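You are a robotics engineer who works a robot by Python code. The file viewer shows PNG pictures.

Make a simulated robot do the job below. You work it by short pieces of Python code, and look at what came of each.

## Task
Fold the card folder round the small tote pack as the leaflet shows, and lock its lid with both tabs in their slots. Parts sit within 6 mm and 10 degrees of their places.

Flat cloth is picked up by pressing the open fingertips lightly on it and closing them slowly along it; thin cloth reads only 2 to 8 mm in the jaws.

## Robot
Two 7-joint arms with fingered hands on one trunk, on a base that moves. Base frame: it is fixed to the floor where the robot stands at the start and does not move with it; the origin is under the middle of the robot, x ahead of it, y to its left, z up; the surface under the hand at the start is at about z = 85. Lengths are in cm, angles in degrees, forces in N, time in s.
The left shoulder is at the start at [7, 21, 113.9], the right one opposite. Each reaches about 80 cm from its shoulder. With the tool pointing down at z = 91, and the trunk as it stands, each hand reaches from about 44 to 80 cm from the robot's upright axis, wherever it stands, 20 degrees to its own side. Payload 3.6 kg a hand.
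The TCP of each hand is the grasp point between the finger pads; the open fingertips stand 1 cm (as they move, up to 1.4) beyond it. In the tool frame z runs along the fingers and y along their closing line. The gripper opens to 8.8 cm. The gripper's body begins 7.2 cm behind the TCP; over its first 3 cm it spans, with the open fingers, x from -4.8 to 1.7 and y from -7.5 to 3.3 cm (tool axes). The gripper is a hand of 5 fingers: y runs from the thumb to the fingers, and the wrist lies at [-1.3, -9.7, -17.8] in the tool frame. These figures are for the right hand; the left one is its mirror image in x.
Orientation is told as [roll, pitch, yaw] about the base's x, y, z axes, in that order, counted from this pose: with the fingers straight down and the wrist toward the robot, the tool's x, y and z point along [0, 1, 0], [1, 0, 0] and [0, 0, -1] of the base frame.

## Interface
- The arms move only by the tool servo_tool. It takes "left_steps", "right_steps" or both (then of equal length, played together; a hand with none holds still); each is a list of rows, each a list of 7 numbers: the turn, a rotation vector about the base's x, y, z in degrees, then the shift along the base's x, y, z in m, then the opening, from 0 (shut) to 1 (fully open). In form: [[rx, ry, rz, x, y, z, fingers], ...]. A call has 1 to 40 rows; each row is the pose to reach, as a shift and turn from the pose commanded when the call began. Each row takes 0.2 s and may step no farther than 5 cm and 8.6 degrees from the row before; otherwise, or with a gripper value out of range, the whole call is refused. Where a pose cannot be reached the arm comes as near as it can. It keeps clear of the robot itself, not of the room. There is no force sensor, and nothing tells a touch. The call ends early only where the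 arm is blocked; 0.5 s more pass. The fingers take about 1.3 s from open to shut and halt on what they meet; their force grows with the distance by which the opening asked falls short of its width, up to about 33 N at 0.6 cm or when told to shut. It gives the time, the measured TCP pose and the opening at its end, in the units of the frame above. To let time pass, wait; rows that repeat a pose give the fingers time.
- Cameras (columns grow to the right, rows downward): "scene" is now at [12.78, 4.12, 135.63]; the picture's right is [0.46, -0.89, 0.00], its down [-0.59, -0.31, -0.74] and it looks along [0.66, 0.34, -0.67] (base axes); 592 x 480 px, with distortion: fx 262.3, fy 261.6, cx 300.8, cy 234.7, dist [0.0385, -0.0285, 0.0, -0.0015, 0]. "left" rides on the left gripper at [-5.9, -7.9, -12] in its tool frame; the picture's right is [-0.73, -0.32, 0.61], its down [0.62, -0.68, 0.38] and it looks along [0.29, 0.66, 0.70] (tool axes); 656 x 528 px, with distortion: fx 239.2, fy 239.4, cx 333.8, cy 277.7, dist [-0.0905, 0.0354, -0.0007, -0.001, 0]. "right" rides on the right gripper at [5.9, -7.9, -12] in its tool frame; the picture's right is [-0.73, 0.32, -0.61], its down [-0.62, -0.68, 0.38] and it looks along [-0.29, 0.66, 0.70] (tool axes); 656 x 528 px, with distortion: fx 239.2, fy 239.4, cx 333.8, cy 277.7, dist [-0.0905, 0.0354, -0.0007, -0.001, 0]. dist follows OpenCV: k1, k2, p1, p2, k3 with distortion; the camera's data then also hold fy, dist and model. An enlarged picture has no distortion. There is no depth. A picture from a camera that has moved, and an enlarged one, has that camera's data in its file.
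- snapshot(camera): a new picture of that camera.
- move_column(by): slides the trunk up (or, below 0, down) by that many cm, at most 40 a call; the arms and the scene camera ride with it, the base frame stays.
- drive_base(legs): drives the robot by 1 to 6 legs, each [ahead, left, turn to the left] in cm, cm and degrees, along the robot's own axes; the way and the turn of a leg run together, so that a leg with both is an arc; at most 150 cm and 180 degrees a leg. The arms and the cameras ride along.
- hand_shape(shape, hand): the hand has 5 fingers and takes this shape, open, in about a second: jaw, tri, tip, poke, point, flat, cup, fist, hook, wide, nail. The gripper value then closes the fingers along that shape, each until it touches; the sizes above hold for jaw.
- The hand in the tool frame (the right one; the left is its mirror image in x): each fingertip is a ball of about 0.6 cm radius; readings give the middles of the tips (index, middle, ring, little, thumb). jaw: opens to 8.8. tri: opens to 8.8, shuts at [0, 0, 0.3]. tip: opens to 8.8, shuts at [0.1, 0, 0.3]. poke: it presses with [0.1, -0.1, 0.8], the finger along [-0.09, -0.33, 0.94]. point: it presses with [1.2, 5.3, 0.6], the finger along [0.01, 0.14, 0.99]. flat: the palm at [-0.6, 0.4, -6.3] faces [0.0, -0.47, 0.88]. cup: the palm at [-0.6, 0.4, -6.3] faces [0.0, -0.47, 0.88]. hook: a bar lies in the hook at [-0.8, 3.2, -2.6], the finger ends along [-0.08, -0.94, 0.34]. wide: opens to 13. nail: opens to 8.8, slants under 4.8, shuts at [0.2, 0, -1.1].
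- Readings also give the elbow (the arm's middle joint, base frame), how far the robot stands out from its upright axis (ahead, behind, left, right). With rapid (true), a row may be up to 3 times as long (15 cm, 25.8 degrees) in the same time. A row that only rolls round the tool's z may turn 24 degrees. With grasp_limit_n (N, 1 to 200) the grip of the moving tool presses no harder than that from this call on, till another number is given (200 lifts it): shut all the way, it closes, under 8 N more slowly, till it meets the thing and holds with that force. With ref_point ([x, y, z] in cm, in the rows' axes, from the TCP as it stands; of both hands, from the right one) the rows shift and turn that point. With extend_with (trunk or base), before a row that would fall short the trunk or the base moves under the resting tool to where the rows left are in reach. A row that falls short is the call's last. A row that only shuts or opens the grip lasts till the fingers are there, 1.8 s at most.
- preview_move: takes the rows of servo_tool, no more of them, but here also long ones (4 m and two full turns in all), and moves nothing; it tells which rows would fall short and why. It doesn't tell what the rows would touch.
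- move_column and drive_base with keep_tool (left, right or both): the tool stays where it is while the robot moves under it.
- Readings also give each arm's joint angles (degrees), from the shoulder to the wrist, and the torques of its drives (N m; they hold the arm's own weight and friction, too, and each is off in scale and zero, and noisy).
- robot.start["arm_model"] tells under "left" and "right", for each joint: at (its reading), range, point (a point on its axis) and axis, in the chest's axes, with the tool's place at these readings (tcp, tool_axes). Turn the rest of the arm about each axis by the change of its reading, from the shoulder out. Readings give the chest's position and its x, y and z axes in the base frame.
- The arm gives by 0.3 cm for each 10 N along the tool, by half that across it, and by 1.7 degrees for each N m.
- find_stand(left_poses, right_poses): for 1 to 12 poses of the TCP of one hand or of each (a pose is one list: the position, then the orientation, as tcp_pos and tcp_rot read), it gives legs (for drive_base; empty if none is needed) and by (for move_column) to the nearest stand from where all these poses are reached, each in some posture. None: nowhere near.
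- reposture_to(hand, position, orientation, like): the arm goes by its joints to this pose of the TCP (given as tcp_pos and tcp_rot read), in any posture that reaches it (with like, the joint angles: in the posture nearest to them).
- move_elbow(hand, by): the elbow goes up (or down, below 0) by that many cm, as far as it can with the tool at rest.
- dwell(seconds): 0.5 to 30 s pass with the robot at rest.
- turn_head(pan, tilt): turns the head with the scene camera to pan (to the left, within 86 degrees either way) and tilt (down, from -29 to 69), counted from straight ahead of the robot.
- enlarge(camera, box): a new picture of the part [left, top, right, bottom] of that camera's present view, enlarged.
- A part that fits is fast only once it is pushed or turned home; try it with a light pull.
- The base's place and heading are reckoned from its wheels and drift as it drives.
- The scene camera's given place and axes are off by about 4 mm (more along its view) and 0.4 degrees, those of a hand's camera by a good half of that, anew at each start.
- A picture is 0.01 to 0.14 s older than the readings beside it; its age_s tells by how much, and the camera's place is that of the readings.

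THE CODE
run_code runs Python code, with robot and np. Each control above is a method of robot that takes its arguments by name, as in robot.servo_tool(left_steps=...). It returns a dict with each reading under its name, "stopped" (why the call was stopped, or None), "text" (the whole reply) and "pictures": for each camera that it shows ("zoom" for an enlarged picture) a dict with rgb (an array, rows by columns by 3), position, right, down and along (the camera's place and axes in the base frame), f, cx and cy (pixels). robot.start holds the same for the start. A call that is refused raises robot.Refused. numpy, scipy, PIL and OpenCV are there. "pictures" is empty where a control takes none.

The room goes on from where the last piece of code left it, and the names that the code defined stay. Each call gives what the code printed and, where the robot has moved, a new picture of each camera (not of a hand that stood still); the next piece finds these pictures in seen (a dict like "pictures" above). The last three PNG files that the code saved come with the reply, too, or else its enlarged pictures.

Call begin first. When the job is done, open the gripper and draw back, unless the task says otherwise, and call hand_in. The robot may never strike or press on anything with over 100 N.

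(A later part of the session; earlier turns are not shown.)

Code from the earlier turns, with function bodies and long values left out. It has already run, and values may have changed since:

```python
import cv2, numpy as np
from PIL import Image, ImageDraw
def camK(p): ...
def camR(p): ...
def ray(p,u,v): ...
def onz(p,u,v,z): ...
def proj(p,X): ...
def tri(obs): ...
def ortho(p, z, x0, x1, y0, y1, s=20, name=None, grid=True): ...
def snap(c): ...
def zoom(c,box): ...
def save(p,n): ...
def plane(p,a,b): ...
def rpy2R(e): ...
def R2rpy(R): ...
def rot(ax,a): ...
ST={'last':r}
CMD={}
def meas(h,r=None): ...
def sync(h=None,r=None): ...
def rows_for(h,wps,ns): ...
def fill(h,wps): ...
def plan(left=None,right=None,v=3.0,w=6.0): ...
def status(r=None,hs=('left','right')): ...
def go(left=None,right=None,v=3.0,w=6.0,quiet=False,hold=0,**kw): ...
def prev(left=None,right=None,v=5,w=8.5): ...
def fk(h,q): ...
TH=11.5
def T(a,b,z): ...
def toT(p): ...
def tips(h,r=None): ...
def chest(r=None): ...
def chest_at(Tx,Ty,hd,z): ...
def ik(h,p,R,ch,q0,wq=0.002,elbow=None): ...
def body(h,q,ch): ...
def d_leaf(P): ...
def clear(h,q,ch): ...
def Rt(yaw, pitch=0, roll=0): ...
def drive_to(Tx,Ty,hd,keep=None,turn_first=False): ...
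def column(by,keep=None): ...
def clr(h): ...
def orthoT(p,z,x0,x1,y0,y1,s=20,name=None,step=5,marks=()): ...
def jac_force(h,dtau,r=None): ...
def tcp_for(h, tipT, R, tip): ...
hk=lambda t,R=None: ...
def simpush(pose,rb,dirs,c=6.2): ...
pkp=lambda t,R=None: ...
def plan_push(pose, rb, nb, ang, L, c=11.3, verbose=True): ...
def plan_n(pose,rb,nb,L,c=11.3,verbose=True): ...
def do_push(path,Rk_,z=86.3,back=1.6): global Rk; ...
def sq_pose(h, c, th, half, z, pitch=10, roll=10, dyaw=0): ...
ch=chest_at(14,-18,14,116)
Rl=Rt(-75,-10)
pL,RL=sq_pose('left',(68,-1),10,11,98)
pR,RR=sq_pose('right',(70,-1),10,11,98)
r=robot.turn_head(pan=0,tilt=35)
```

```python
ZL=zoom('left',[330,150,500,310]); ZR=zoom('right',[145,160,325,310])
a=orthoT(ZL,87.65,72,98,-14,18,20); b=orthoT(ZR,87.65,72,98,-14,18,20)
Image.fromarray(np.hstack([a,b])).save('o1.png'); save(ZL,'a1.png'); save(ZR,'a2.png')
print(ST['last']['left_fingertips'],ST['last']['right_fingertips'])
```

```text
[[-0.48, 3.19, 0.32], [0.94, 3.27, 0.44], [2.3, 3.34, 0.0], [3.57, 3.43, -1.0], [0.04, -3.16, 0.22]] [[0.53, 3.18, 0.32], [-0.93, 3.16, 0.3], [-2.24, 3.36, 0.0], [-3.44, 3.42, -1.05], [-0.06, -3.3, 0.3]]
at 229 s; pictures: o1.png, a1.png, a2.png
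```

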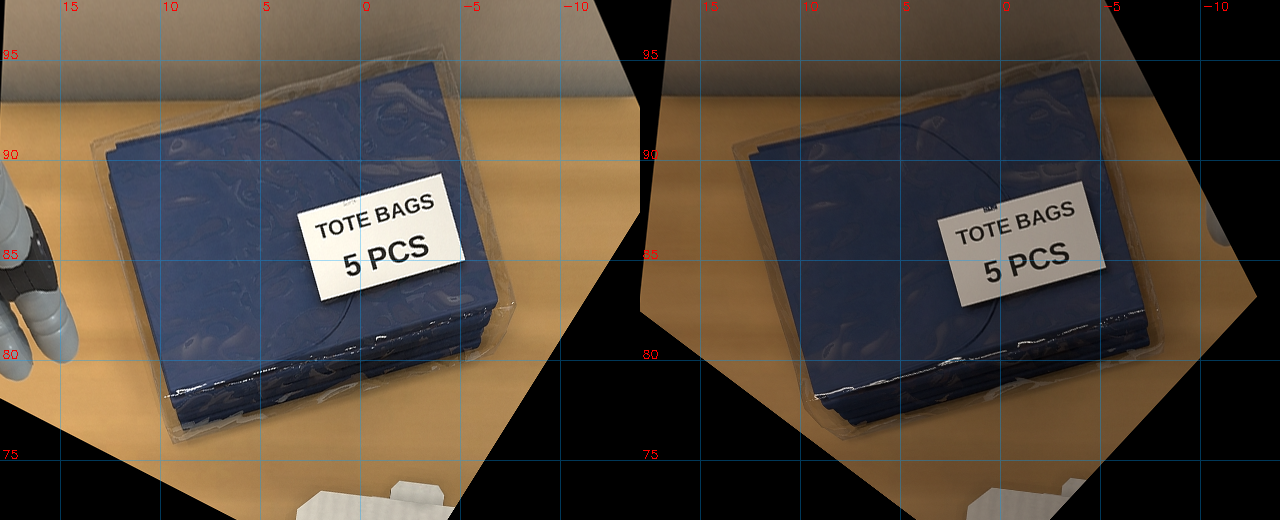

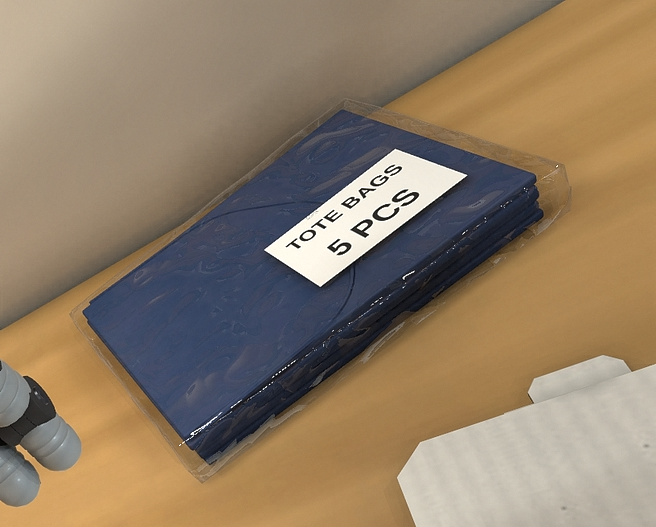

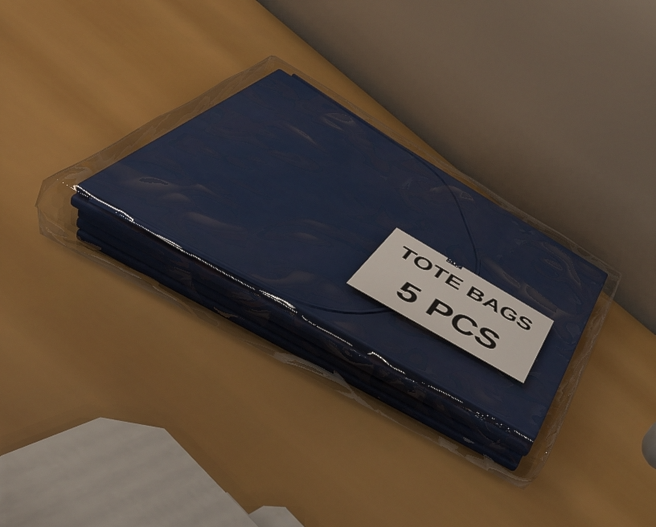

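```python
cP=(86.5,2.85); thP=14.8
def sq(c,th,half,z,pitch=7):
    return dict(left=[sq_pose('left',c,th,half,z,pitch,10,4.9)],right=[sq_pose('right',c,th,half,z,pitch,10,4.9)])
a=sq(cP,thP,11.6,92); b=sq(cP,thP,11.6,86.7); c_=sq(cP,thP,9.8,86.7)
prev(left=a['left']+b['left']+c_['left'],right=a['right']+b['right']+c_['right'])
for h in ('left','right'):
    q,e=ik(h,*b[h][0],chest(),np.array(ST['last'][h+'_joint angles'])); print(q,e,clear(h,q,chest()))
```

```text
every row is in reach
left fingertips at the last pose, as now bent (base frame): [[82.9, 30.1, 86.9], [82.3, 31.3, 86.5], [81.6, 32.5, 86.7], [80.9, 33.8, 87.4], [77.2, 27.3, 86.0]]
right fingertips at the last pose, as now bent (base frame): [[91.2, 12.8, 86.8], [91.8, 11.6, 86.6], [92.4, 10.3, 86.6], [92.9, 9.0, 87.5], [85.4, 10.0, 85.9]]
[ 81.49  12.2  -93.28  33.44  78.41 -36.09  29.9 ] 0.006002513069016377 [ 5.27  8.06 12.89]
[  86.49   15.73 -105.17   51.19   60.9   -41.91   68.78] 0.002834122460593182 [35.31  1.01 12.88]
at 229 s; pictures: scene
```

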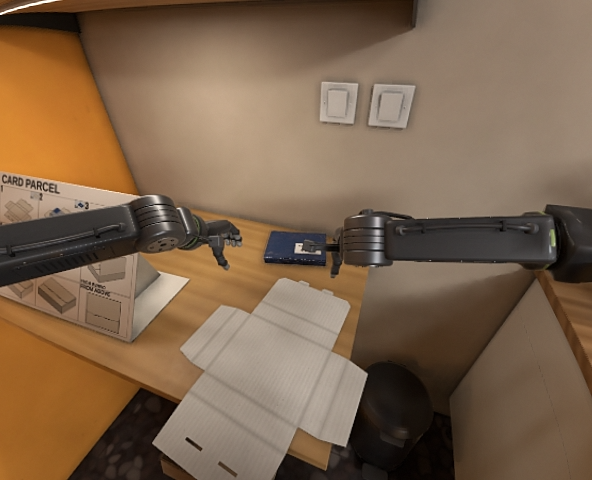

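```python
cP=(86.5-0.4*np.cos(np.radians(thP)),2.85-0.4*np.sin(np.radians(thP)))
go(**sq(cP,thP,11.6,92),v=2.5); print(clr('left'),clr('right'))
go(**sq(cP,thP,11.6,86.7),v=1.2); print(clr('left'),clr('right'))
t0={h:np.array(ST['last'][h+'_joint torques']) for h in ('left','right')}
nb=np.array([-np.sin(np.radians(thP)),np.cos(np.radians(thP)),0])
def rep(nb):
    r=ST['last']; out=[]
    for h in ('left','right'):
        F=toT(jac_force(h,np.array(r[h+'_joint torques'])-t0[h])); e=toT(meas(h)[0]-CMD[h][0])
        out.append('%s err_n %.2f ez %.2f F_n %.1f Fz %.1f tipx %s'%(h,e@nb,e[2],F@nb,F[2],np.array(r[h+'_fingertips'])[[0,4],0]))
    tl,tr=toT(tips('left')),toT(tips('right'))
    print(' | '.join(out),'sep',(tl-tr)[[0,4]]@nb)
for half in [10.8,10.5,10.2,10.0,9.8,9.6]:
    go(**sq(cP,thP,half,86.7),quiet=True); print(half,end=' '); rep(nb)
```

```text
left pos [78.7  30.28 91.81] rot [-10.1, -6.5, 31.0] gap 5.4 err [ 0.    0.02 -0.19] aerr [-0.34  0.38 -0.21] 
    elbow [37.7, 22.27, 111.0] q [89.2, 17.0, -98.0, 43.8, 80.2, -40.8, 36.0]
right pos [89.05  9.42 91.87] rot [10.2, -7.2, 21.7] gap 5.48 err [ 0.07 -0.04 -0.13] aerr [ 0.26 -0.11  0.32] 
    elbow [66.94, -25.01, 113.54] q [94.1, 19.5, -106.8, 59.4, 64.5, -46.2, 69.7]
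[ 4.55  8.55 18.42] [34.15  1.54 18.29]
left pos [78.56 30.43 86.61] rot [-9.9, -6.8, 31.0] gap 5.4 err [-0.14  0.17 -0.09] aerr [-0.02  0.22 -0.19] 
    elbow [38.2, 21.4, 108.64] q [83.8, 14.7, -99.6, 39.3, 79.8, -34.9, 35.3]
right pos [88.76  9.34 86.55] rot [10.0, -7.2, 21.5] gap 5.48 err [-0.22 -0.12 -0.15] aerr [ 0.07 -0.19  0.1 ] 
    elbow [66.66, -24.61, 110.3] q [88.0, 18.0, -107.4, 56.3, 59.2, -42.0, 73.1]
[ 4.77  8.41 12.86] [35.46  1.5  12.73]
10.8 left err_n 0.13 ez -0.14 F_n 0.0 Fz 0.1 tipx [-0.48  0.15] | right err_n -0.09 ez -0.11 F_n -2.3 Fz 2.6 tipx [ 0.53 -0.06] sep [21.24 21.4 ]
10.5 left err_n 0.08 ez -0.16 F_n 1.1 Fz 2.2 tipx [-0.48  0.15] | right err_n -0.02 ez -0.02 F_n -2.3 Fz 1.6 tipx [ 0.53 -0.06] sep [20.53 20.67]
10.2 left err_n 0.15 ez -0.13 F_n 2.5 Fz 2.2 tipx [-0.48  0.15] | right err_n -0.05 ez -0.10 F_n -1.8 Fz 0.7 tipx [ 0.53 -0.12] sep [20.02 20.23]
10.0 left err_n 0.22 ez 0.03 F_n 3.8 Fz -1.0 tipx [-0.48  0.08] | right err_n -0.24 ez -0.17 F_n -4.5 Fz 1.0 tipx [ 0.53 -0.08] sep [19.89 20.03]
9.8 left err_n 0.40 ez 0.00 F_n 6.8 Fz -0.2 tipx [-0.48  0.11] | right err_n -0.22 ez -0.13 F_n -8.7 Fz 2.9 tipx [ 0.39 -0.22] sep [19.79 19.97]
9.6 left err_n 0.48 ez 0.02 F_n 10.2 Fz 1.7 tipx [-0.48  0.13] | right err_n -0.40 ez -0.02 F_n -12.3 Fz 3.6 tipx [ 0.3  -0.29] sep [19.72 19.93]
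at 238 s; pictures: scene, right, left
```

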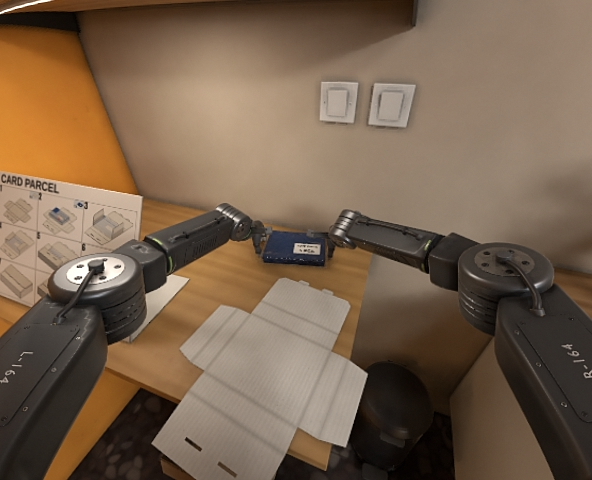

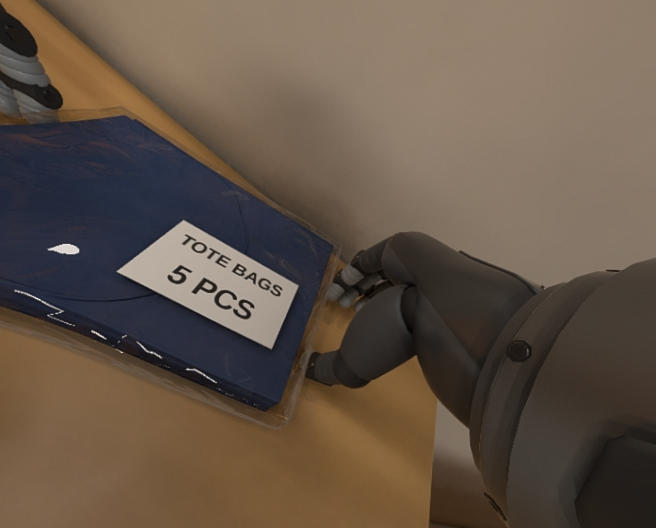

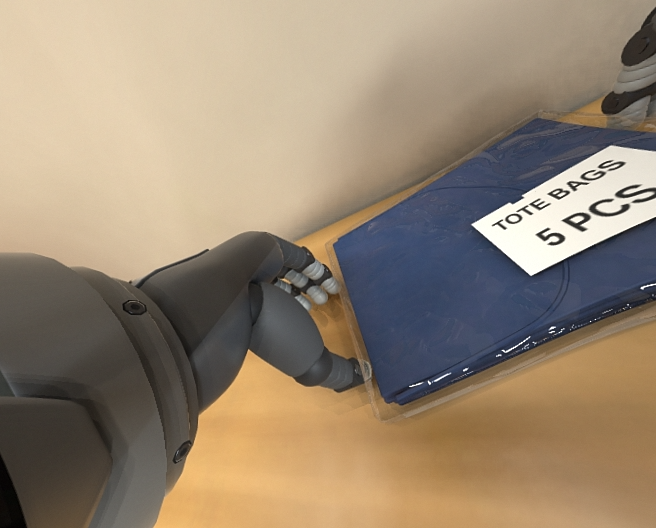

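```python
go(**sq(cP,thP,9.5,86.7),quiet=True); rep(nb)
c2=(cP[0]-1.0,cP[1]-0.25)
go(**sq(c2,thP,9.5,88.2),v=0.4); rep(nb)
```

```text
left err_n 0.53 ez 0.02 F_n 11.1 Fz -1.7 tipx [-0.42  0.1 ] | right err_n -0.48 ez -0.01 F_n -12.0 Fz 1.1 tipx [ 0.32 -0.36] sep [19.71 19.88]
left pos [78.5  28.46 88.32] rot [-9.8, -6.6, 31.4] gap 4.31 err [-0.2   0.53  0.12] aerr [-0.04  0.44  0.22] 
    elbow [37.44, 22.33, 109.98] q [86.6, 17.1, -101.5, 48.2, 73.5, -37.5, 45.9]
right pos [87.17 10.44 88.05] rot [9.9, -7.1, 21.3] gap 4.76 err [ 0.05 -0.46 -0.15] aerr [-0.06 -0.13 -0.11] 
    elbow [66.88, -24.25, 111.5] q [90.2, 17.2, -108.2, 59.6, 58.6, -44.9, 76.6]
left err_n 0.56 ez 0.12 F_n 9.8 Fz -1.2 tipx [-0.28  0.28] | right err_n -0.44 ez -0.15 F_n -10.3 Fz -0.0 tipx [ 0.24 -0.39] sep [19.9  20.13]
at 241 s; pictures: scene, right, left
```

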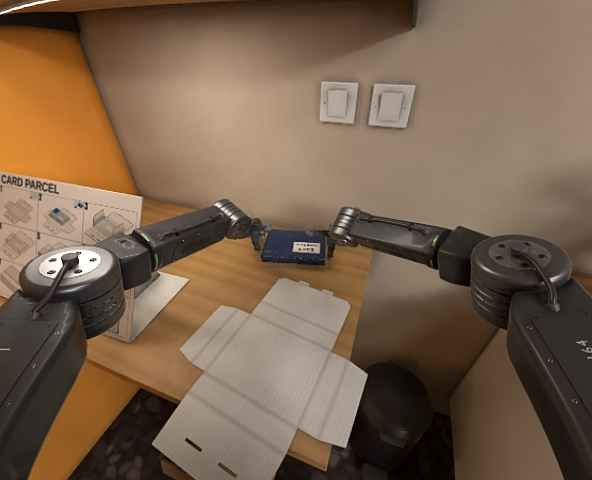

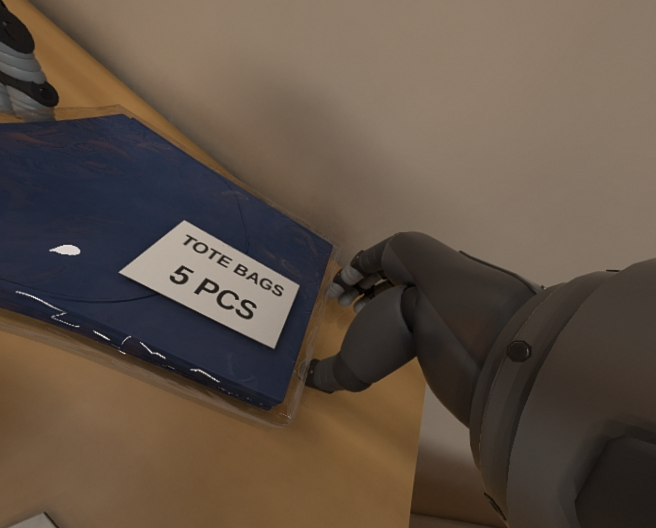

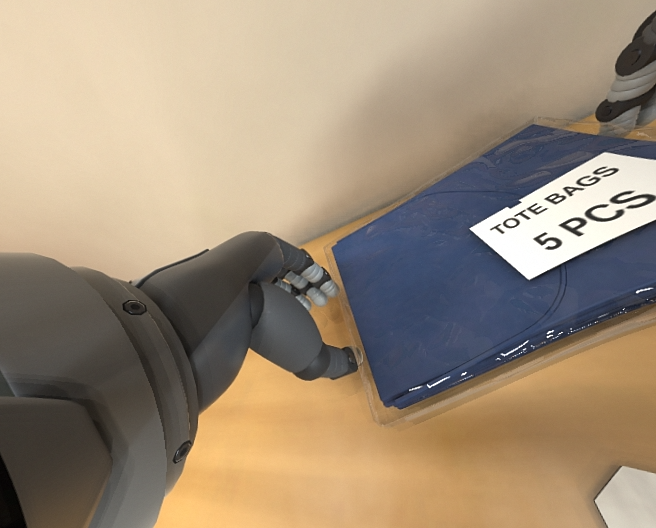

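```python
def sq_path(c0,th0,z0,c1,th1,z1,half,n):
    L=[];R_=[]
    for i in range(1,n+1):
        t=i/n; s=sq(np.array(c0)*(1-t)+np.array(c1)*t,th0*(1-t)+th1*t,half,z0*(1-t)+z1*t); L+=s['left'];R_+=s['right']
    return dict(left=L,right=R_)
c3=(70,-4.0); th3=20.7
P=sq_path(c2,thP,88.2,c3,th3,88.6,9.5,18)
prev(**P)
go(**P,v=1.2)
nb=np.array([-np.sin(np.radians(th3)),np.cos(np.radians(th3)),0]); rep(nb); print(ST['last']['left_fingertips'],ST['last']['right_fingertips'])
```

```text
every row is in reach
left fingertips at the last pose, as now bent (base frame): [[67.0, 19.7, 88.7], [66.3, 20.6, 88.5], [65.7, 21.9, 88.6], [64.7, 22.9, 89.2], [62.3, 16.9, 88.0]]
right fingertips at the last pose, as now bent (base frame): [[76.8, 3.6, 88.5], [77.6, 2.6, 88.4], [78.4, 1.4, 88.5], [79.0, 0.2, 89.4], [72.0, 0.3, 87.9]]
left pos [64.19 18.47 88.62] rot [-10.0, -6.6, 37.3] gap 4.91 err [-0.14  0.4   0.02] aerr [-0.24  0.32  0.2 ] 
    elbow [27.94, 29.35, 112.67] q [93.1, 38.9, -107.4, 108.0, 41.1, -60.2, 96.0]
right pos [74.6   1.61 88.71] rot [9.9, -6.9, 27.0] gap 4.86 err [ 0.15 -0.39  0.11] aerr [-0.13  0.04 -0.31] 
    elbow [68.29, -35.45, 113.81] q [95.6, 38.6, -110.8, 108.5, 41.0, -58.7, 98.1]
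left err_n 0.41 ez 0.02 F_n 14.1 Fz 2.8 tipx [-0.18  0.44] | right err_n -0.41 ez 0.11 F_n -14.8 Fz 3.3 tipx [ 0.21 -0.53] sep [19.86 20.17]
[[-0.18, 3.14, 0.32], [0.81, 3.19, 0.25], [2.3, 3.34, 0.0], [3.58, 3.2, -0.83], [0.44, -2.93, 0.22]] [[0.21, 2.98, 0.39], [-0.93, 3.13, 0.32], [-2.24, 3.36, 0.0], [-3.44, 3.42, -1.05], [-0.53, -2.94, 0.25]]
at 245 s; pictures: scene, right, left
```

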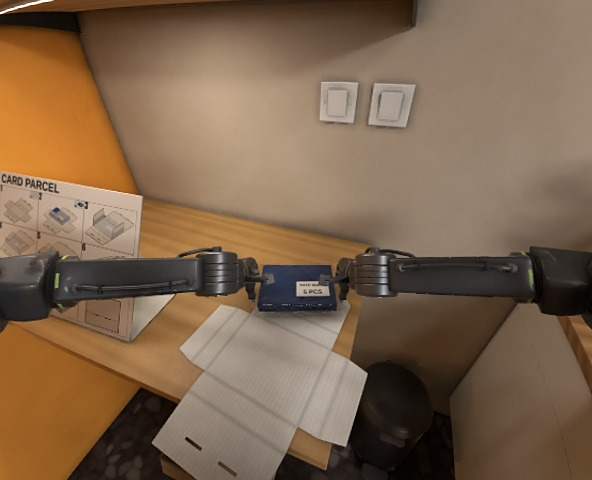

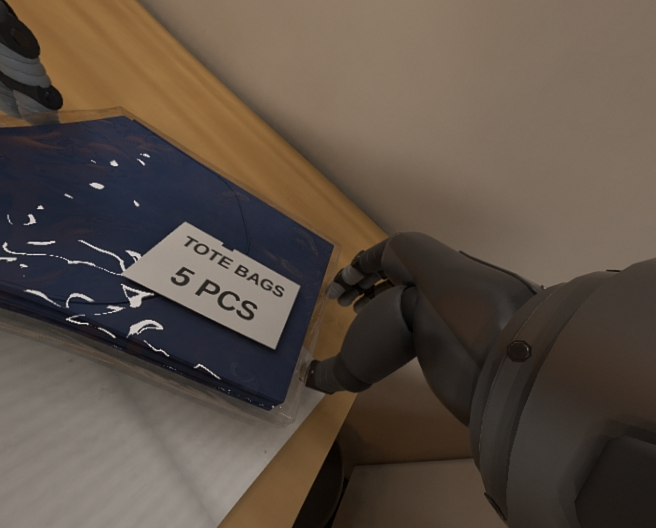

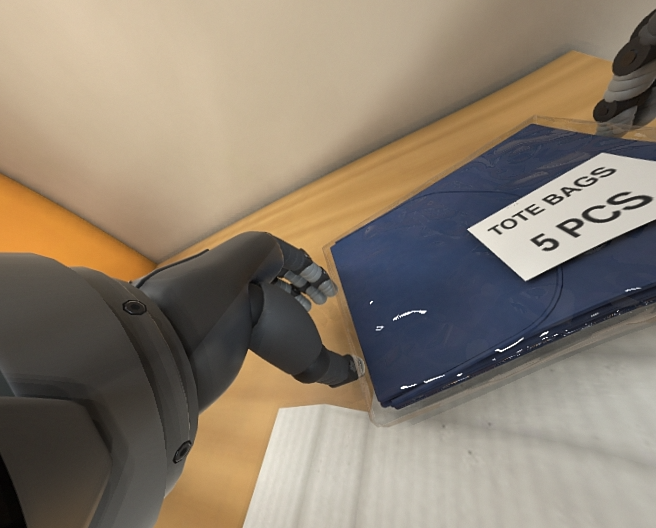

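```python
def base_pose(r=None):
    r=r or ST['last']; x,y,h=r['robot x, y, heading']; return np.array([x,y,0.]),h
def drive_arc(Tx,Ty,hd,keepcmd=True):
    b0,h0=base_pose(); d=rot([0,0,1],-h0)@(T(Tx,Ty,0)-b0); th=TH+hd-h0
    k=1 if abs(th)<1e-3 else np.radians(th/2)/np.sin(np.radians(th/2)); v=k*rot([0,0,1],-th/2)@d
    r=robot.drive_base(legs=[[float(v[0]),float(v[1]),float(th)]]); ST['last']=r
    b1,h1=base_pose(); Rz=rot([0,0,1],h1-h0)
    if keepcmd:
        for h in CMD: CMD[h][0]=b1+Rz@(CMD[h][0]-b0); CMD[h][1]=Rz@CMD[h][1]
    else: sync()
    print('drive',r['stopped'],toT(b1),h1-TH); return r
go(**sq(c3,th3,9.5,87.9),v=0.5,quiet=True)
b0,h0=base_pose(); rel=rot([0,0,1],-h0)@(T(*c3,0)-b0); print(rel)
tb=np.array([53.5,-4.2,0])-rot([0,0,1],-7)@rel
r=drive_arc(tb[0],tb[1],-7); status()
r=robot.turn_head(pan=0,tilt=48); ST['last']=r
```

```text
[57.53 -0.02  0.  ]
drive None [-4.15  3.08  0.  ] -7.6
left pos [51.97 16.27 87.89] rot [-10.1, -6.7, 9.1] gap 4.93 err [-0.1   0.71 -0.01] aerr [-0.14  0.28  0.29] 
    elbow [25.53, 42.4, 113.06] q [93.3, 38.2, -109.4, 107.4, 40.2, -59.0, 97.6]
right pos [53.28 -3.4  88.01] rot [9.9, -6.8, -1.3] gap 4.85 err [-0.08 -0.    0.11] aerr [-0.1   0.2  -0.31] 
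    elbow [30.38, -33.21, 113.59] q [95.0, 38.3, -111.7, 107.9, 40.0, -57.8, 98.9]
at 249 s; pictures: scene, right, left
```

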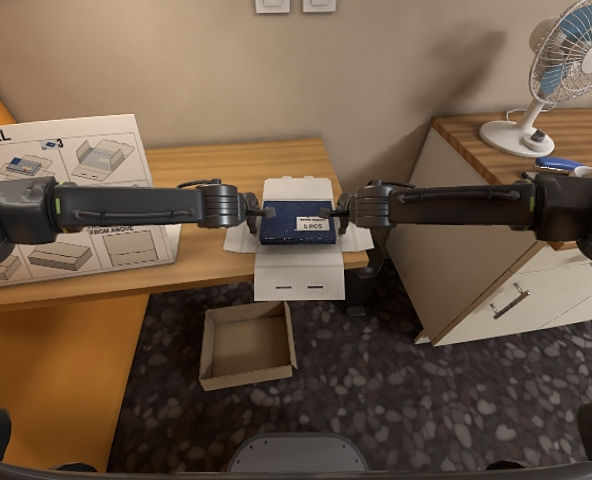

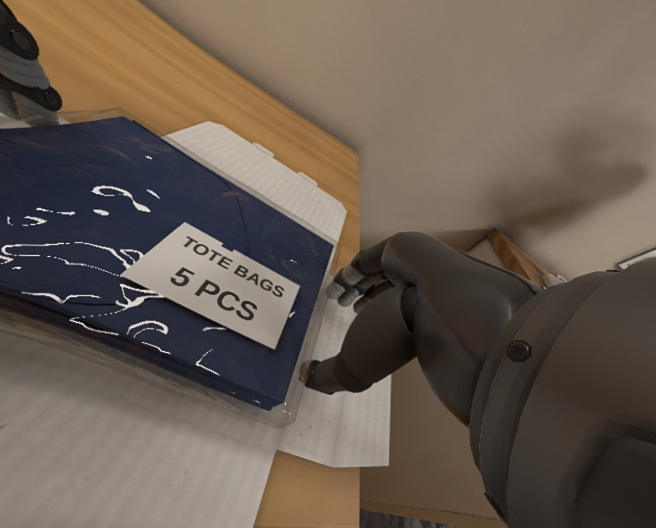

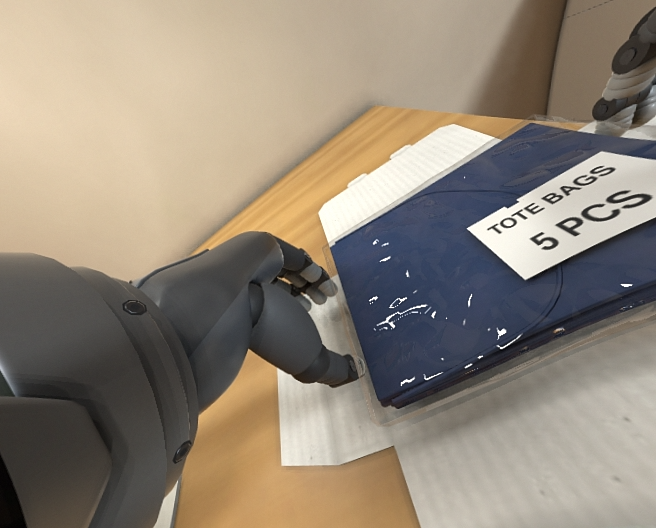

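```python
ZR=zoom('right',[230,340,410,490]); ZL=zoom('left',[270,350,450,490]); save(ZR,'a1.png'); save(ZL,'a2.png')
Pr=snap('right'); Pl=snap('left')
a=orthoT(Pl,85.2,38,78,-24,16,15); b=orthoT(Pr,85.2,38,78,-24,16,15)
c=orthoT(Pl,88.85,38,78,-24,16,15); d=orthoT(Pr,88.85,38,78,-24,16,15)
Image.fromarray(np.vstack([np.hstack([a,b]),np.hstack([c,d])])).save('o1.png')
```

```text
at 249 s; pictures: a1.png, a2.png, o1.png
```

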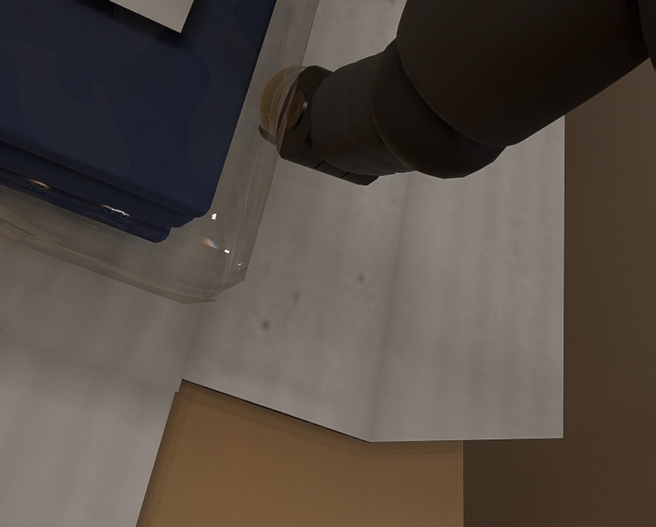

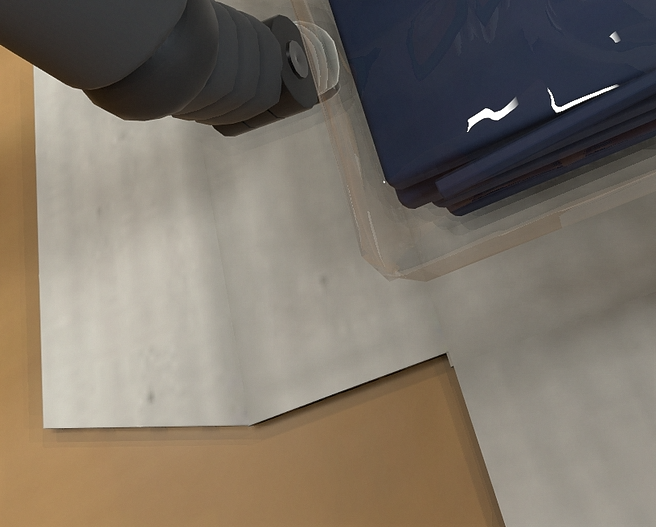

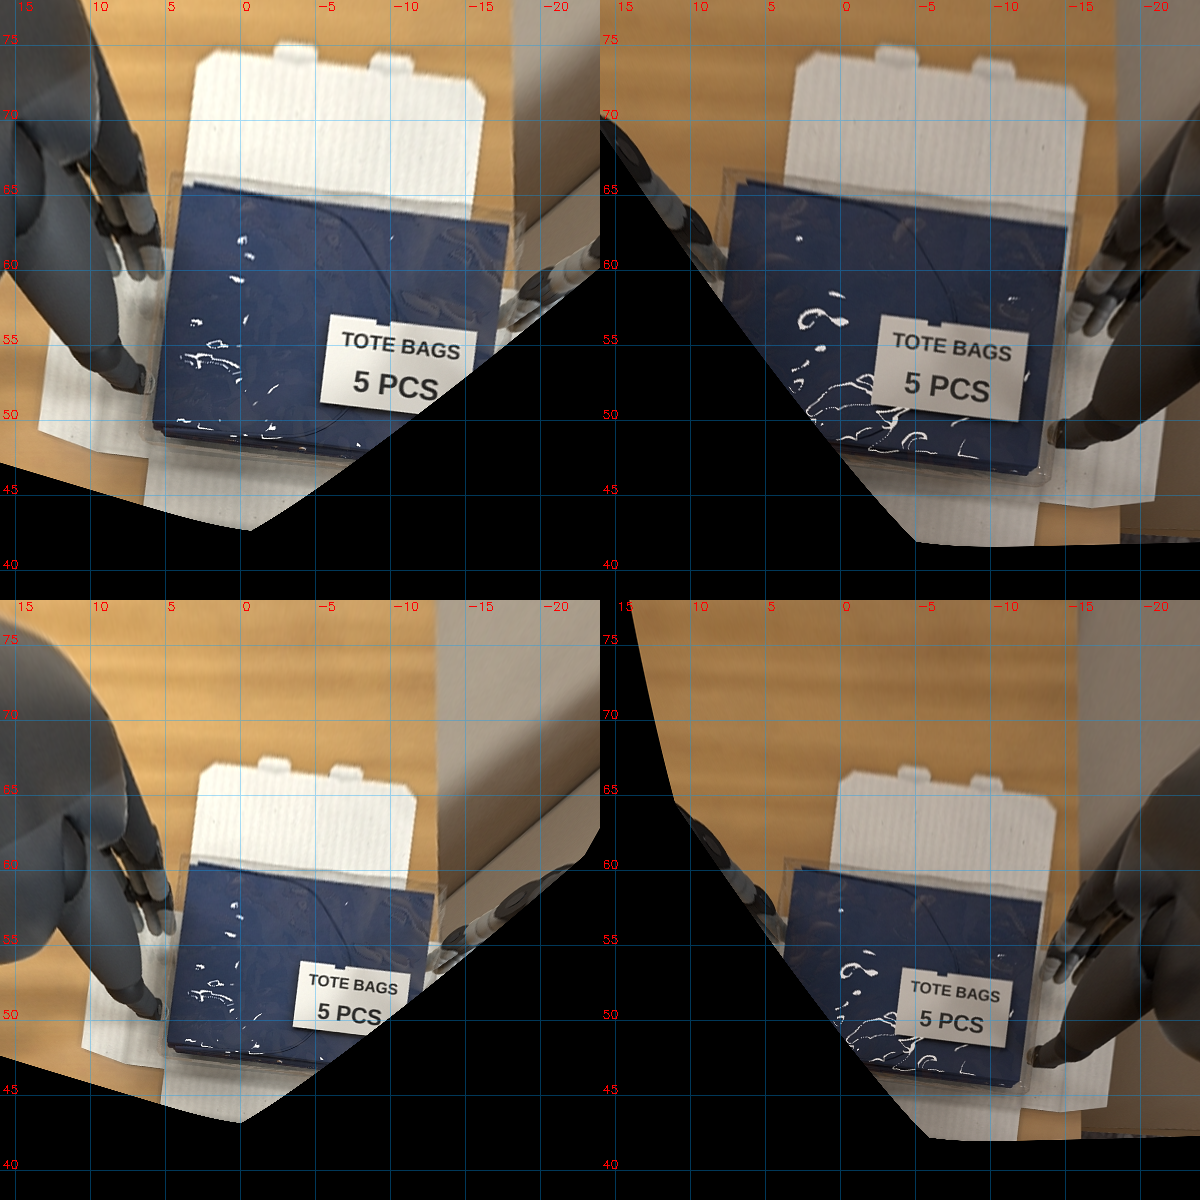

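```python
d=T(0.12,-0.2,0)
go(left=[(CMD['left'][0]+d,),(CMD['left'][0]+d+[0,0,-1.1],)],right=[(CMD['right'][0]+d,),(CMD['right'][0]+d+[0,0,-1.1],)],v=0.3)
n_=T(np.sin(np.radians(7)),np.cos(np.radians(7)),0)
go(left=[(CMD['left'][0]+n_*0.9,),(CMD['left'][0]+n_*2,)],right=[(CMD['right'][0]-n_*0.9,),(CMD['right'][0]-n_*2,)],v=0.25)
go(left=[(CMD['left'][0]+[0,0,9]-T(3,0,0),)],right=[(CMD['right'][0]+[0,0,9]-T(3,0,0),)],v=2)
Pr=snap('right'); Pl=snap('left')
a=orthoT(Pl,85.2,38,78,-24,16,15); b=orthoT(Pr,85.2,38,78,-24,16,15)
c=orthoT(Pl,87.8,38,78,-24,16,15); d=orthoT(Pr,87.8,38,78,-24,16,15)
Image.fromarray(np.vstack([np.hstack([a,b]),np.hstack([c,d])])).save('o1.png')
```

```text
left pos [52.26 15.93 86.88] rot [-10.0, -6.7, 9.0] gap 4.94 err [0.03 0.54 0.08] aerr [-0.05  0.3   0.2 ] 
    elbow [25.4, 42.33, 112.04] q [91.9, 37.8, -109.4, 106.6, 38.6, -58.6, 98.2]
right pos [53.34 -3.76 86.72] rot [10.0, -6.8, -1.4] gap 4.87 err [-0.18 -0.19 -0.08] aerr [ 0.   0.2 -0.4] 
    elbow [30.55, -33.09, 112.56] q [93.6, 38.3, -111.8, 107.3, 38.3, -57.4, 99.4]
left pos [52.14 17.69 86.87] rot [-10.1, -6.5, 8.5] gap 5.25 err [0.07 0.31 0.07] aerr [-0.17  0.48 -0.31] 
    elbow [24.82, 43.81, 111.93] q [91.7, 40.7, -109.5, 107.3, 38.5, -56.7, 96.3]
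right pos [53.58 -5.44 86.82] rot [10.0, -6.9, -1.0] gap 5.18 err [-0.1   0.12  0.02] aerr [0.  0.1 0. ] 
    elbow [29.7, -34.55, 112.52] q [93.6, 41.2, -111.9, 107.9, 38.4, -55.5, 97.4]
left pos [49.12 16.88 95.75] rot [-10.1, -6.5, 8.5] gap 5.25 err [-0.01  0.1  -0.05] aerr [-0.17  0.48 -0.31] 
    elbow [22.89, 45.29, 117.21] q [103.0, 44.3, -106.2, 117.3, 50.4, -64.8, 93.4]
right pos [50.63 -6.04 95.73] rot [10.0, -6.9, -0.9] gap 5.18 err [-0.11  0.12 -0.07] aerr [0.  0.1 0.1] 
    elbow [27.39, -36.96, 117.57] q [105.2, 46.2, -109.0, 117.9, 50.5, -62.5, 93.0]
at 255 s; pictures: scene, right, left, o1.png
```

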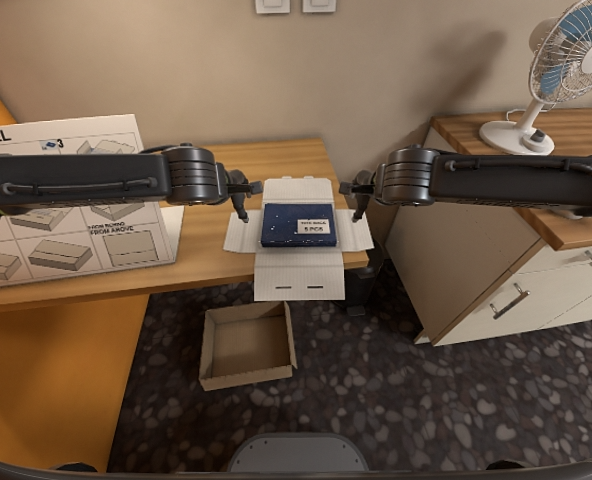

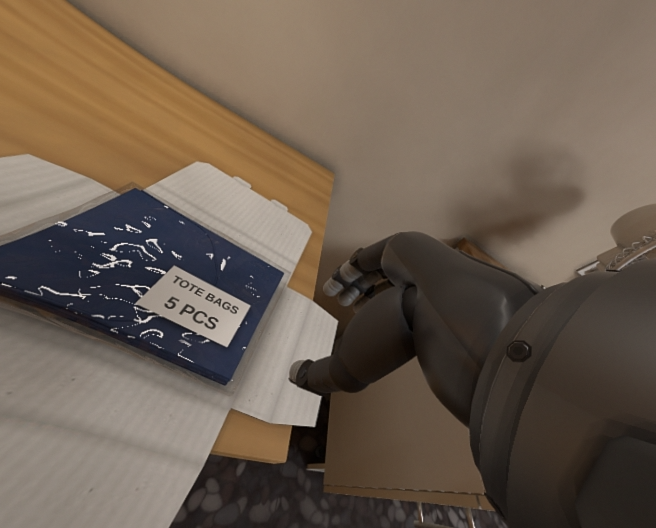

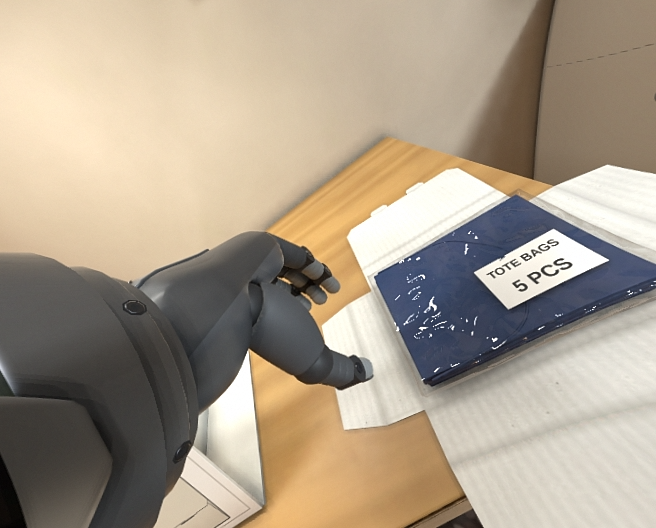

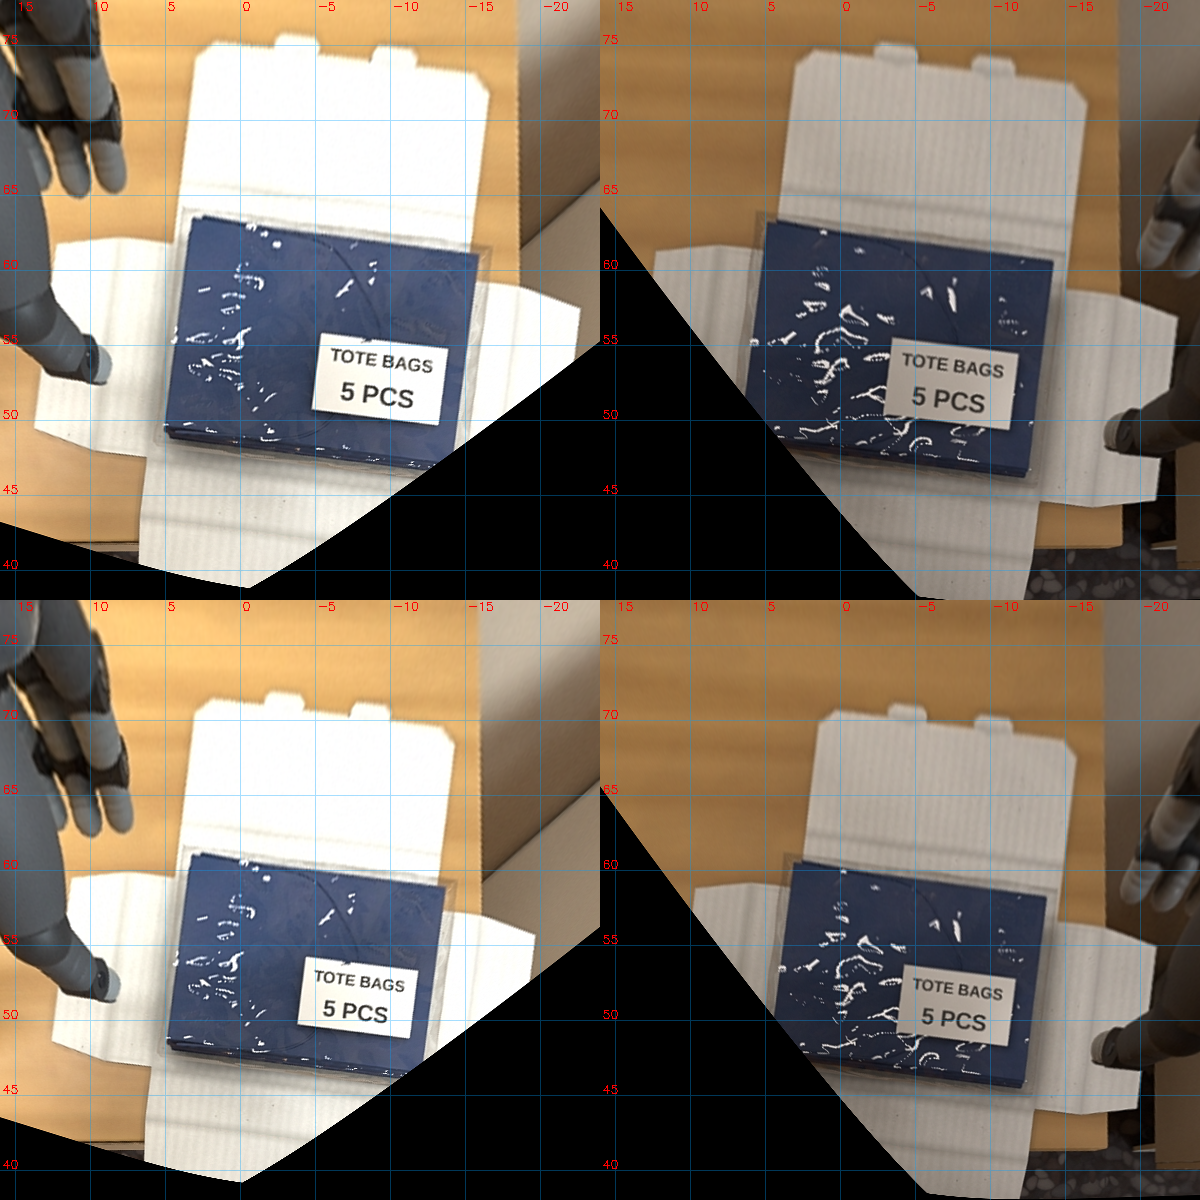

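```python
FC=np.array([53.3,-4.4]); FH=-7.0
def Fp(a,b,z):
    v=rot([0,0,1],FH)@np.array([a,b,0.]); return T(FC[0]+v[0],FC[1]+v[1],z)
def toF(p):
    t=toT(p)-np.array([FC[0],FC[1],0]); return t@rot([0,0,1],FH)
def Rf(yaw,pitch=0,roll=0): return Rt(FH+yaw,pitch,roll)
def shape(h,s):
    r=robot.hand_shape(shape=s,hand=h); ST['last']=r; CMD[h][2]=1.0; return r
shape('left','poke')
prev(left=[(T(40,16,97),Rf(0,15)),(T(36,22,88),Rf(-8,25))])
go(left=[(T(40,16,97),Rf(0,15)),(T(36,22,88),Rf(-8,25))],v=2.5); print(clr('left'))
shape('right','nail')
prev(right=[(Fp(0,5,97),Rf(45,0)),(Fp(0,16,94),Rf(90,0))])
```

```text
left hand would fall short: row 3, 4, 5, 6 (row 3: joint 4 at its end (1 is at the shoulder); short by 3.1 cm and 3.0 degrees; the last pose is in reach with the trunk moved by 10.0 cm; with extend_with the robot looks for a place from which the rows are in reach)
left fingertips at the last pose, as now bent (base frame): [[31.5, 28.7, 87.8], [29.3, 29.8, 91.0], [28.8, 31.2, 91.8], [28.6, 32.3, 91.9], [29.6, 28.0, 90.8]]
STOPPED None
time_s: 258.5
left hand out of reach, approached as far as the arm can: row 5 (row 5: joint 4 at its end (1 is at the shoulder); short by 0.5 cm and 0.0 degrees)
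left joints allow a turn about the tool's z of: [240.0, -90.0]
left pos [38.66 22.48 96.81] rot [-2.0, -13.2, 5.3] gap 0.0 err [ 7.77 -6.26  8.81] aerr [-2.08 11.78  8.11] 
    elbow [16.05, 50.48, 117.37] q [111.2, 60.3, -112.8, 144.1, 41.2, -76.3, 95.3]
Traceback (most recent call last):
  File "code57", line 11, in <module>
    go(left=[(T(40,16,97),Rf(0,15)),(T(36,22,88),Rf(-8,25))],v=2.5); print(clr('left'))
    ~~^^^^^^^^^^^^^^^^^^^^^^^^^^^^^^^^^^^^^^^^^^^^^^^^^^^^^^^^^^^^^
  File "code9", line 75, in go
    raise RuntimeError('move ended early')
RuntimeError: move ended early
at 258 s; pictures: scene, left
```

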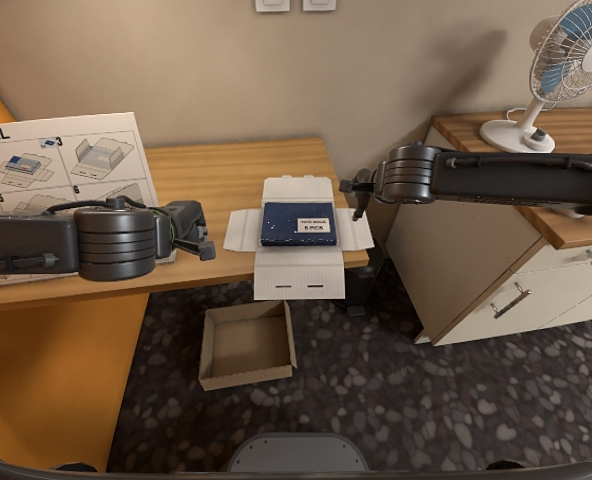

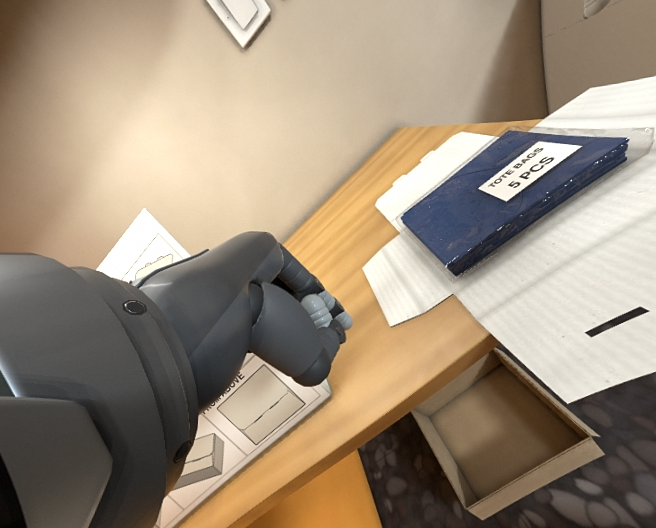

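```python
r=column(10,keep='both')
def okay(**kw):
    W,ns=plan(kw.get('left'),kw.get('right'),5,8.5)
    if sum(ns)>40: ns=[max(1,int(n*40/sum(ns))) for n in ns]
    r=robot.preview_move(**{h+'_steps':rows_for(h,wps,ns) for h,wps in W.items()})
    ok='every row is in reach' in r['text']
    if not ok: print(r['text'])
    return ok
def sgo(left=None,right=None,**kw):
    if not okay(left=left,right=right): raise RuntimeError('not in reach')
    return go(left=left,right=right,**kw)
sgo(left=[(T(37,21,90),Rf(-5,15))],v=2.5); print(clr('left'))
shape('right','nail')
sgo(right=[(Fp(0,-4,97),Rf(45,0)),(Fp(0,13,93),Rf(90,0))],v=2.5); print(clr('right'))
go(right=[(None,None,0.45)],hold=4); print(ST['last']['right_fingertips'])
```

```text
column None [-4.53, 2.67, 122.13]
left pos [32.18 27.94 90.01] rot [0.1, -15.2, -0.4] gap 0.0 err [ 0.11 -0.02  0.01] aerr [ 0.09 -0.2   0.13] 
    elbow [8.74, 53.45, 118.03] q [76.7, 74.8, -124.2, 141.9, -10.5, -62.9, 100.3]
[ 8.86 54.33 99.  ]
right pos [51.91 19.33 93.12] rot [0.4, 0.0, 94.7] gap 8.32 err [-0.18  0.06  0.12] aerr [-0.03  0.4   0.2 ] 
    elbow [32.83, -9.68, 116.62] q [79.7, -6.0, -94.8, 38.1, 118.1, -56.4, -58.4]
[10.5  36.56 21.29]
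right pos [51.94 19.17 93.13] rot [0.3, 0.0, 94.6] gap 4.03 err [-0.15 -0.1   0.13] aerr [-0.02  0.3   0.1 ] 
    elbow [32.86, -10.14, 116.62] q [79.7, -5.5, -95.0, 39.1, 117.9, -56.1, -57.9]
[[0.12, 2.48, -1.12], [-0.72, -0.28, -3.95], [-2.09, -0.47, -4.62], [-3.06, -0.69, -5.23], [-0.01, -2.71, -1.23]]
at 270 s; pictures: scene, right, left
```

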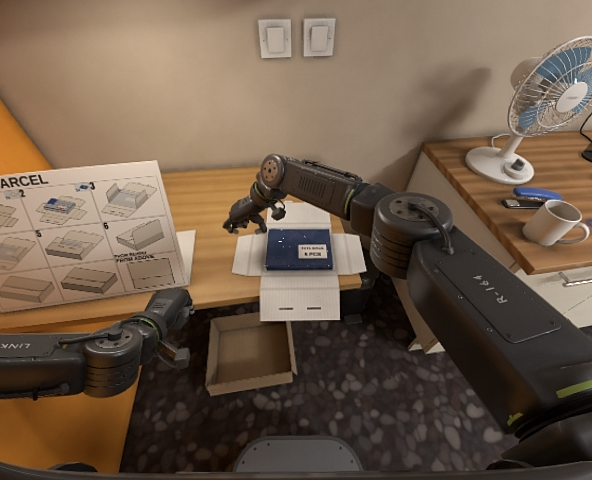

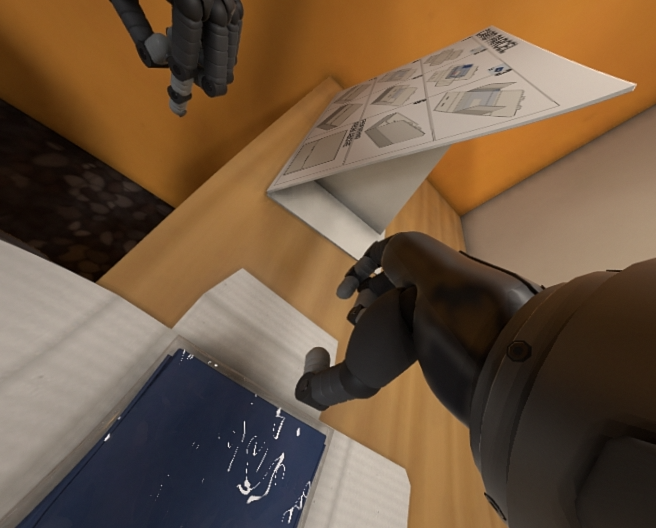

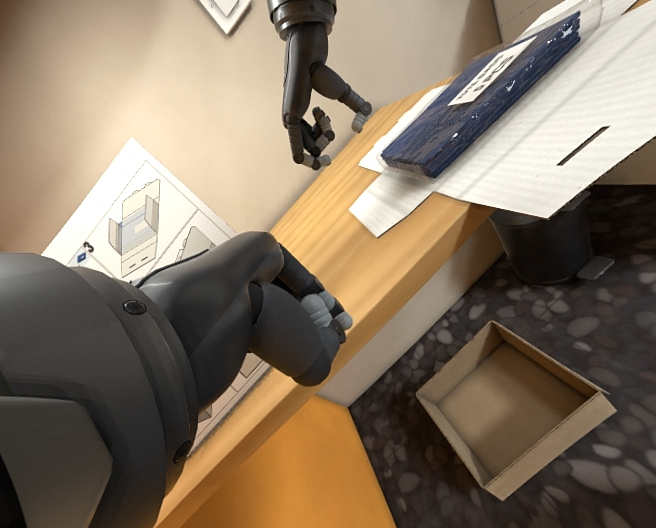

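```python
def planeview(p,O,U,V,u0,u1,v0,v1,s=40,name=None,step=1,marks=(),lab=True):
    # picture of the plane O+u*U+v*V ; u grows to the right (give u0>u1 to flip), v upward
    nu=int(abs(u1-u0)*s); nv=int((v1-v0)*s); sg=np.sign(u1-u0)
    us=u0+sg*np.arange(nu)/s; vs=v1-np.arange(nv)/s
    UU,VV=np.meshgrid(us,vs); pts=O+UU.ravel()[:,None]*U+VV.ravel()[:,None]*V
    uv=proj(p,pts).reshape(UU.shape+(2,)).astype(np.float32)
    d=pts-np.array(p['position']); bad=((d@np.array(p['along']))/np.linalg.norm(d,axis=1)<0.35).reshape(UU.shape); uv[bad]=-10
    im=cv2.remap(np.array(p['rgb']),uv[...,0],uv[...,1],cv2.INTER_CUBIC).copy(); ov=im.copy()
    U_=np.arange(np.ceil(min(u0,u1)/step)*step,max(u0,u1),step); V_=np.arange(np.ceil(v0/step)*step,v1,step)
    for u in U_: c=int(round((u-u0)*sg*s)); cv2.line(ov,(c,0),(c,nv),(0,160,255),1)
    for v in V_: r_=int(round((v1-v)*s)); cv2.line(ov,(0,r_),(nu,r_),(0,160,255),1)
    im=cv2.addWeighted(im,.72,ov,.28,0)
    for u in U_: cv2.putText(im,'%g'%u,(int(round((u-u0)*sg*s))+2,10),0,0.38,(255,0,0),1)
    for v in V_: cv2.putText(im,'%g'%v,(2,int(round((v1-v)*s))-2),0,0.38,(255,0,0),1)
    for m in marks:
        m=np.array(m); o=np.array(p['position']); N=np.cross(U,V); x=o+(m-o)*((O-o)@N)/((m-o)@N)
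        cv2.circle(im,(int(round(((x-O)@U-u0)*sg*s)),int(round((v1-(x-O)@V)*s))),int(0.6*s),(255,60,60),1)
    if name: Image.fromarray(im).save(name)
    return im
def zoomat(c,X,half,base=None):
    b=base or snap(c); u,v=proj(b,X)[0]; d=np.linalg.norm(np.array(X)-b['position']); h=b['f']*half/d
    cosv=((np.array(X)-b['position'])/d)@np.array(b['along']); h/=cosv**1.5
    H,W=b['rgb'].shape[:2]
    return zoom(c,[max(0,u-h),max(0,v-h),min(W,u+h),min(H,v+h)])
def Fax():
    return Fp(1,0,0)-Fp(0,0,0), Fp(0,1,0)-Fp(0,0,0), np.array([0,0,1.])
ea,eb,ez=Fax()
Z=zoomat('left',Fp(0,13,94),6.5)
planeview(Z,Fp(0,0,0),eb,ez,20,6,91,101,60,'a1.png',marks=tips('right')[[0,4]])
Z=zoomat('left',Fp(-4,15,85),6); save(Z,'a2.png')
```

```text
at 270 s; pictures: a1.png, a2.png
```

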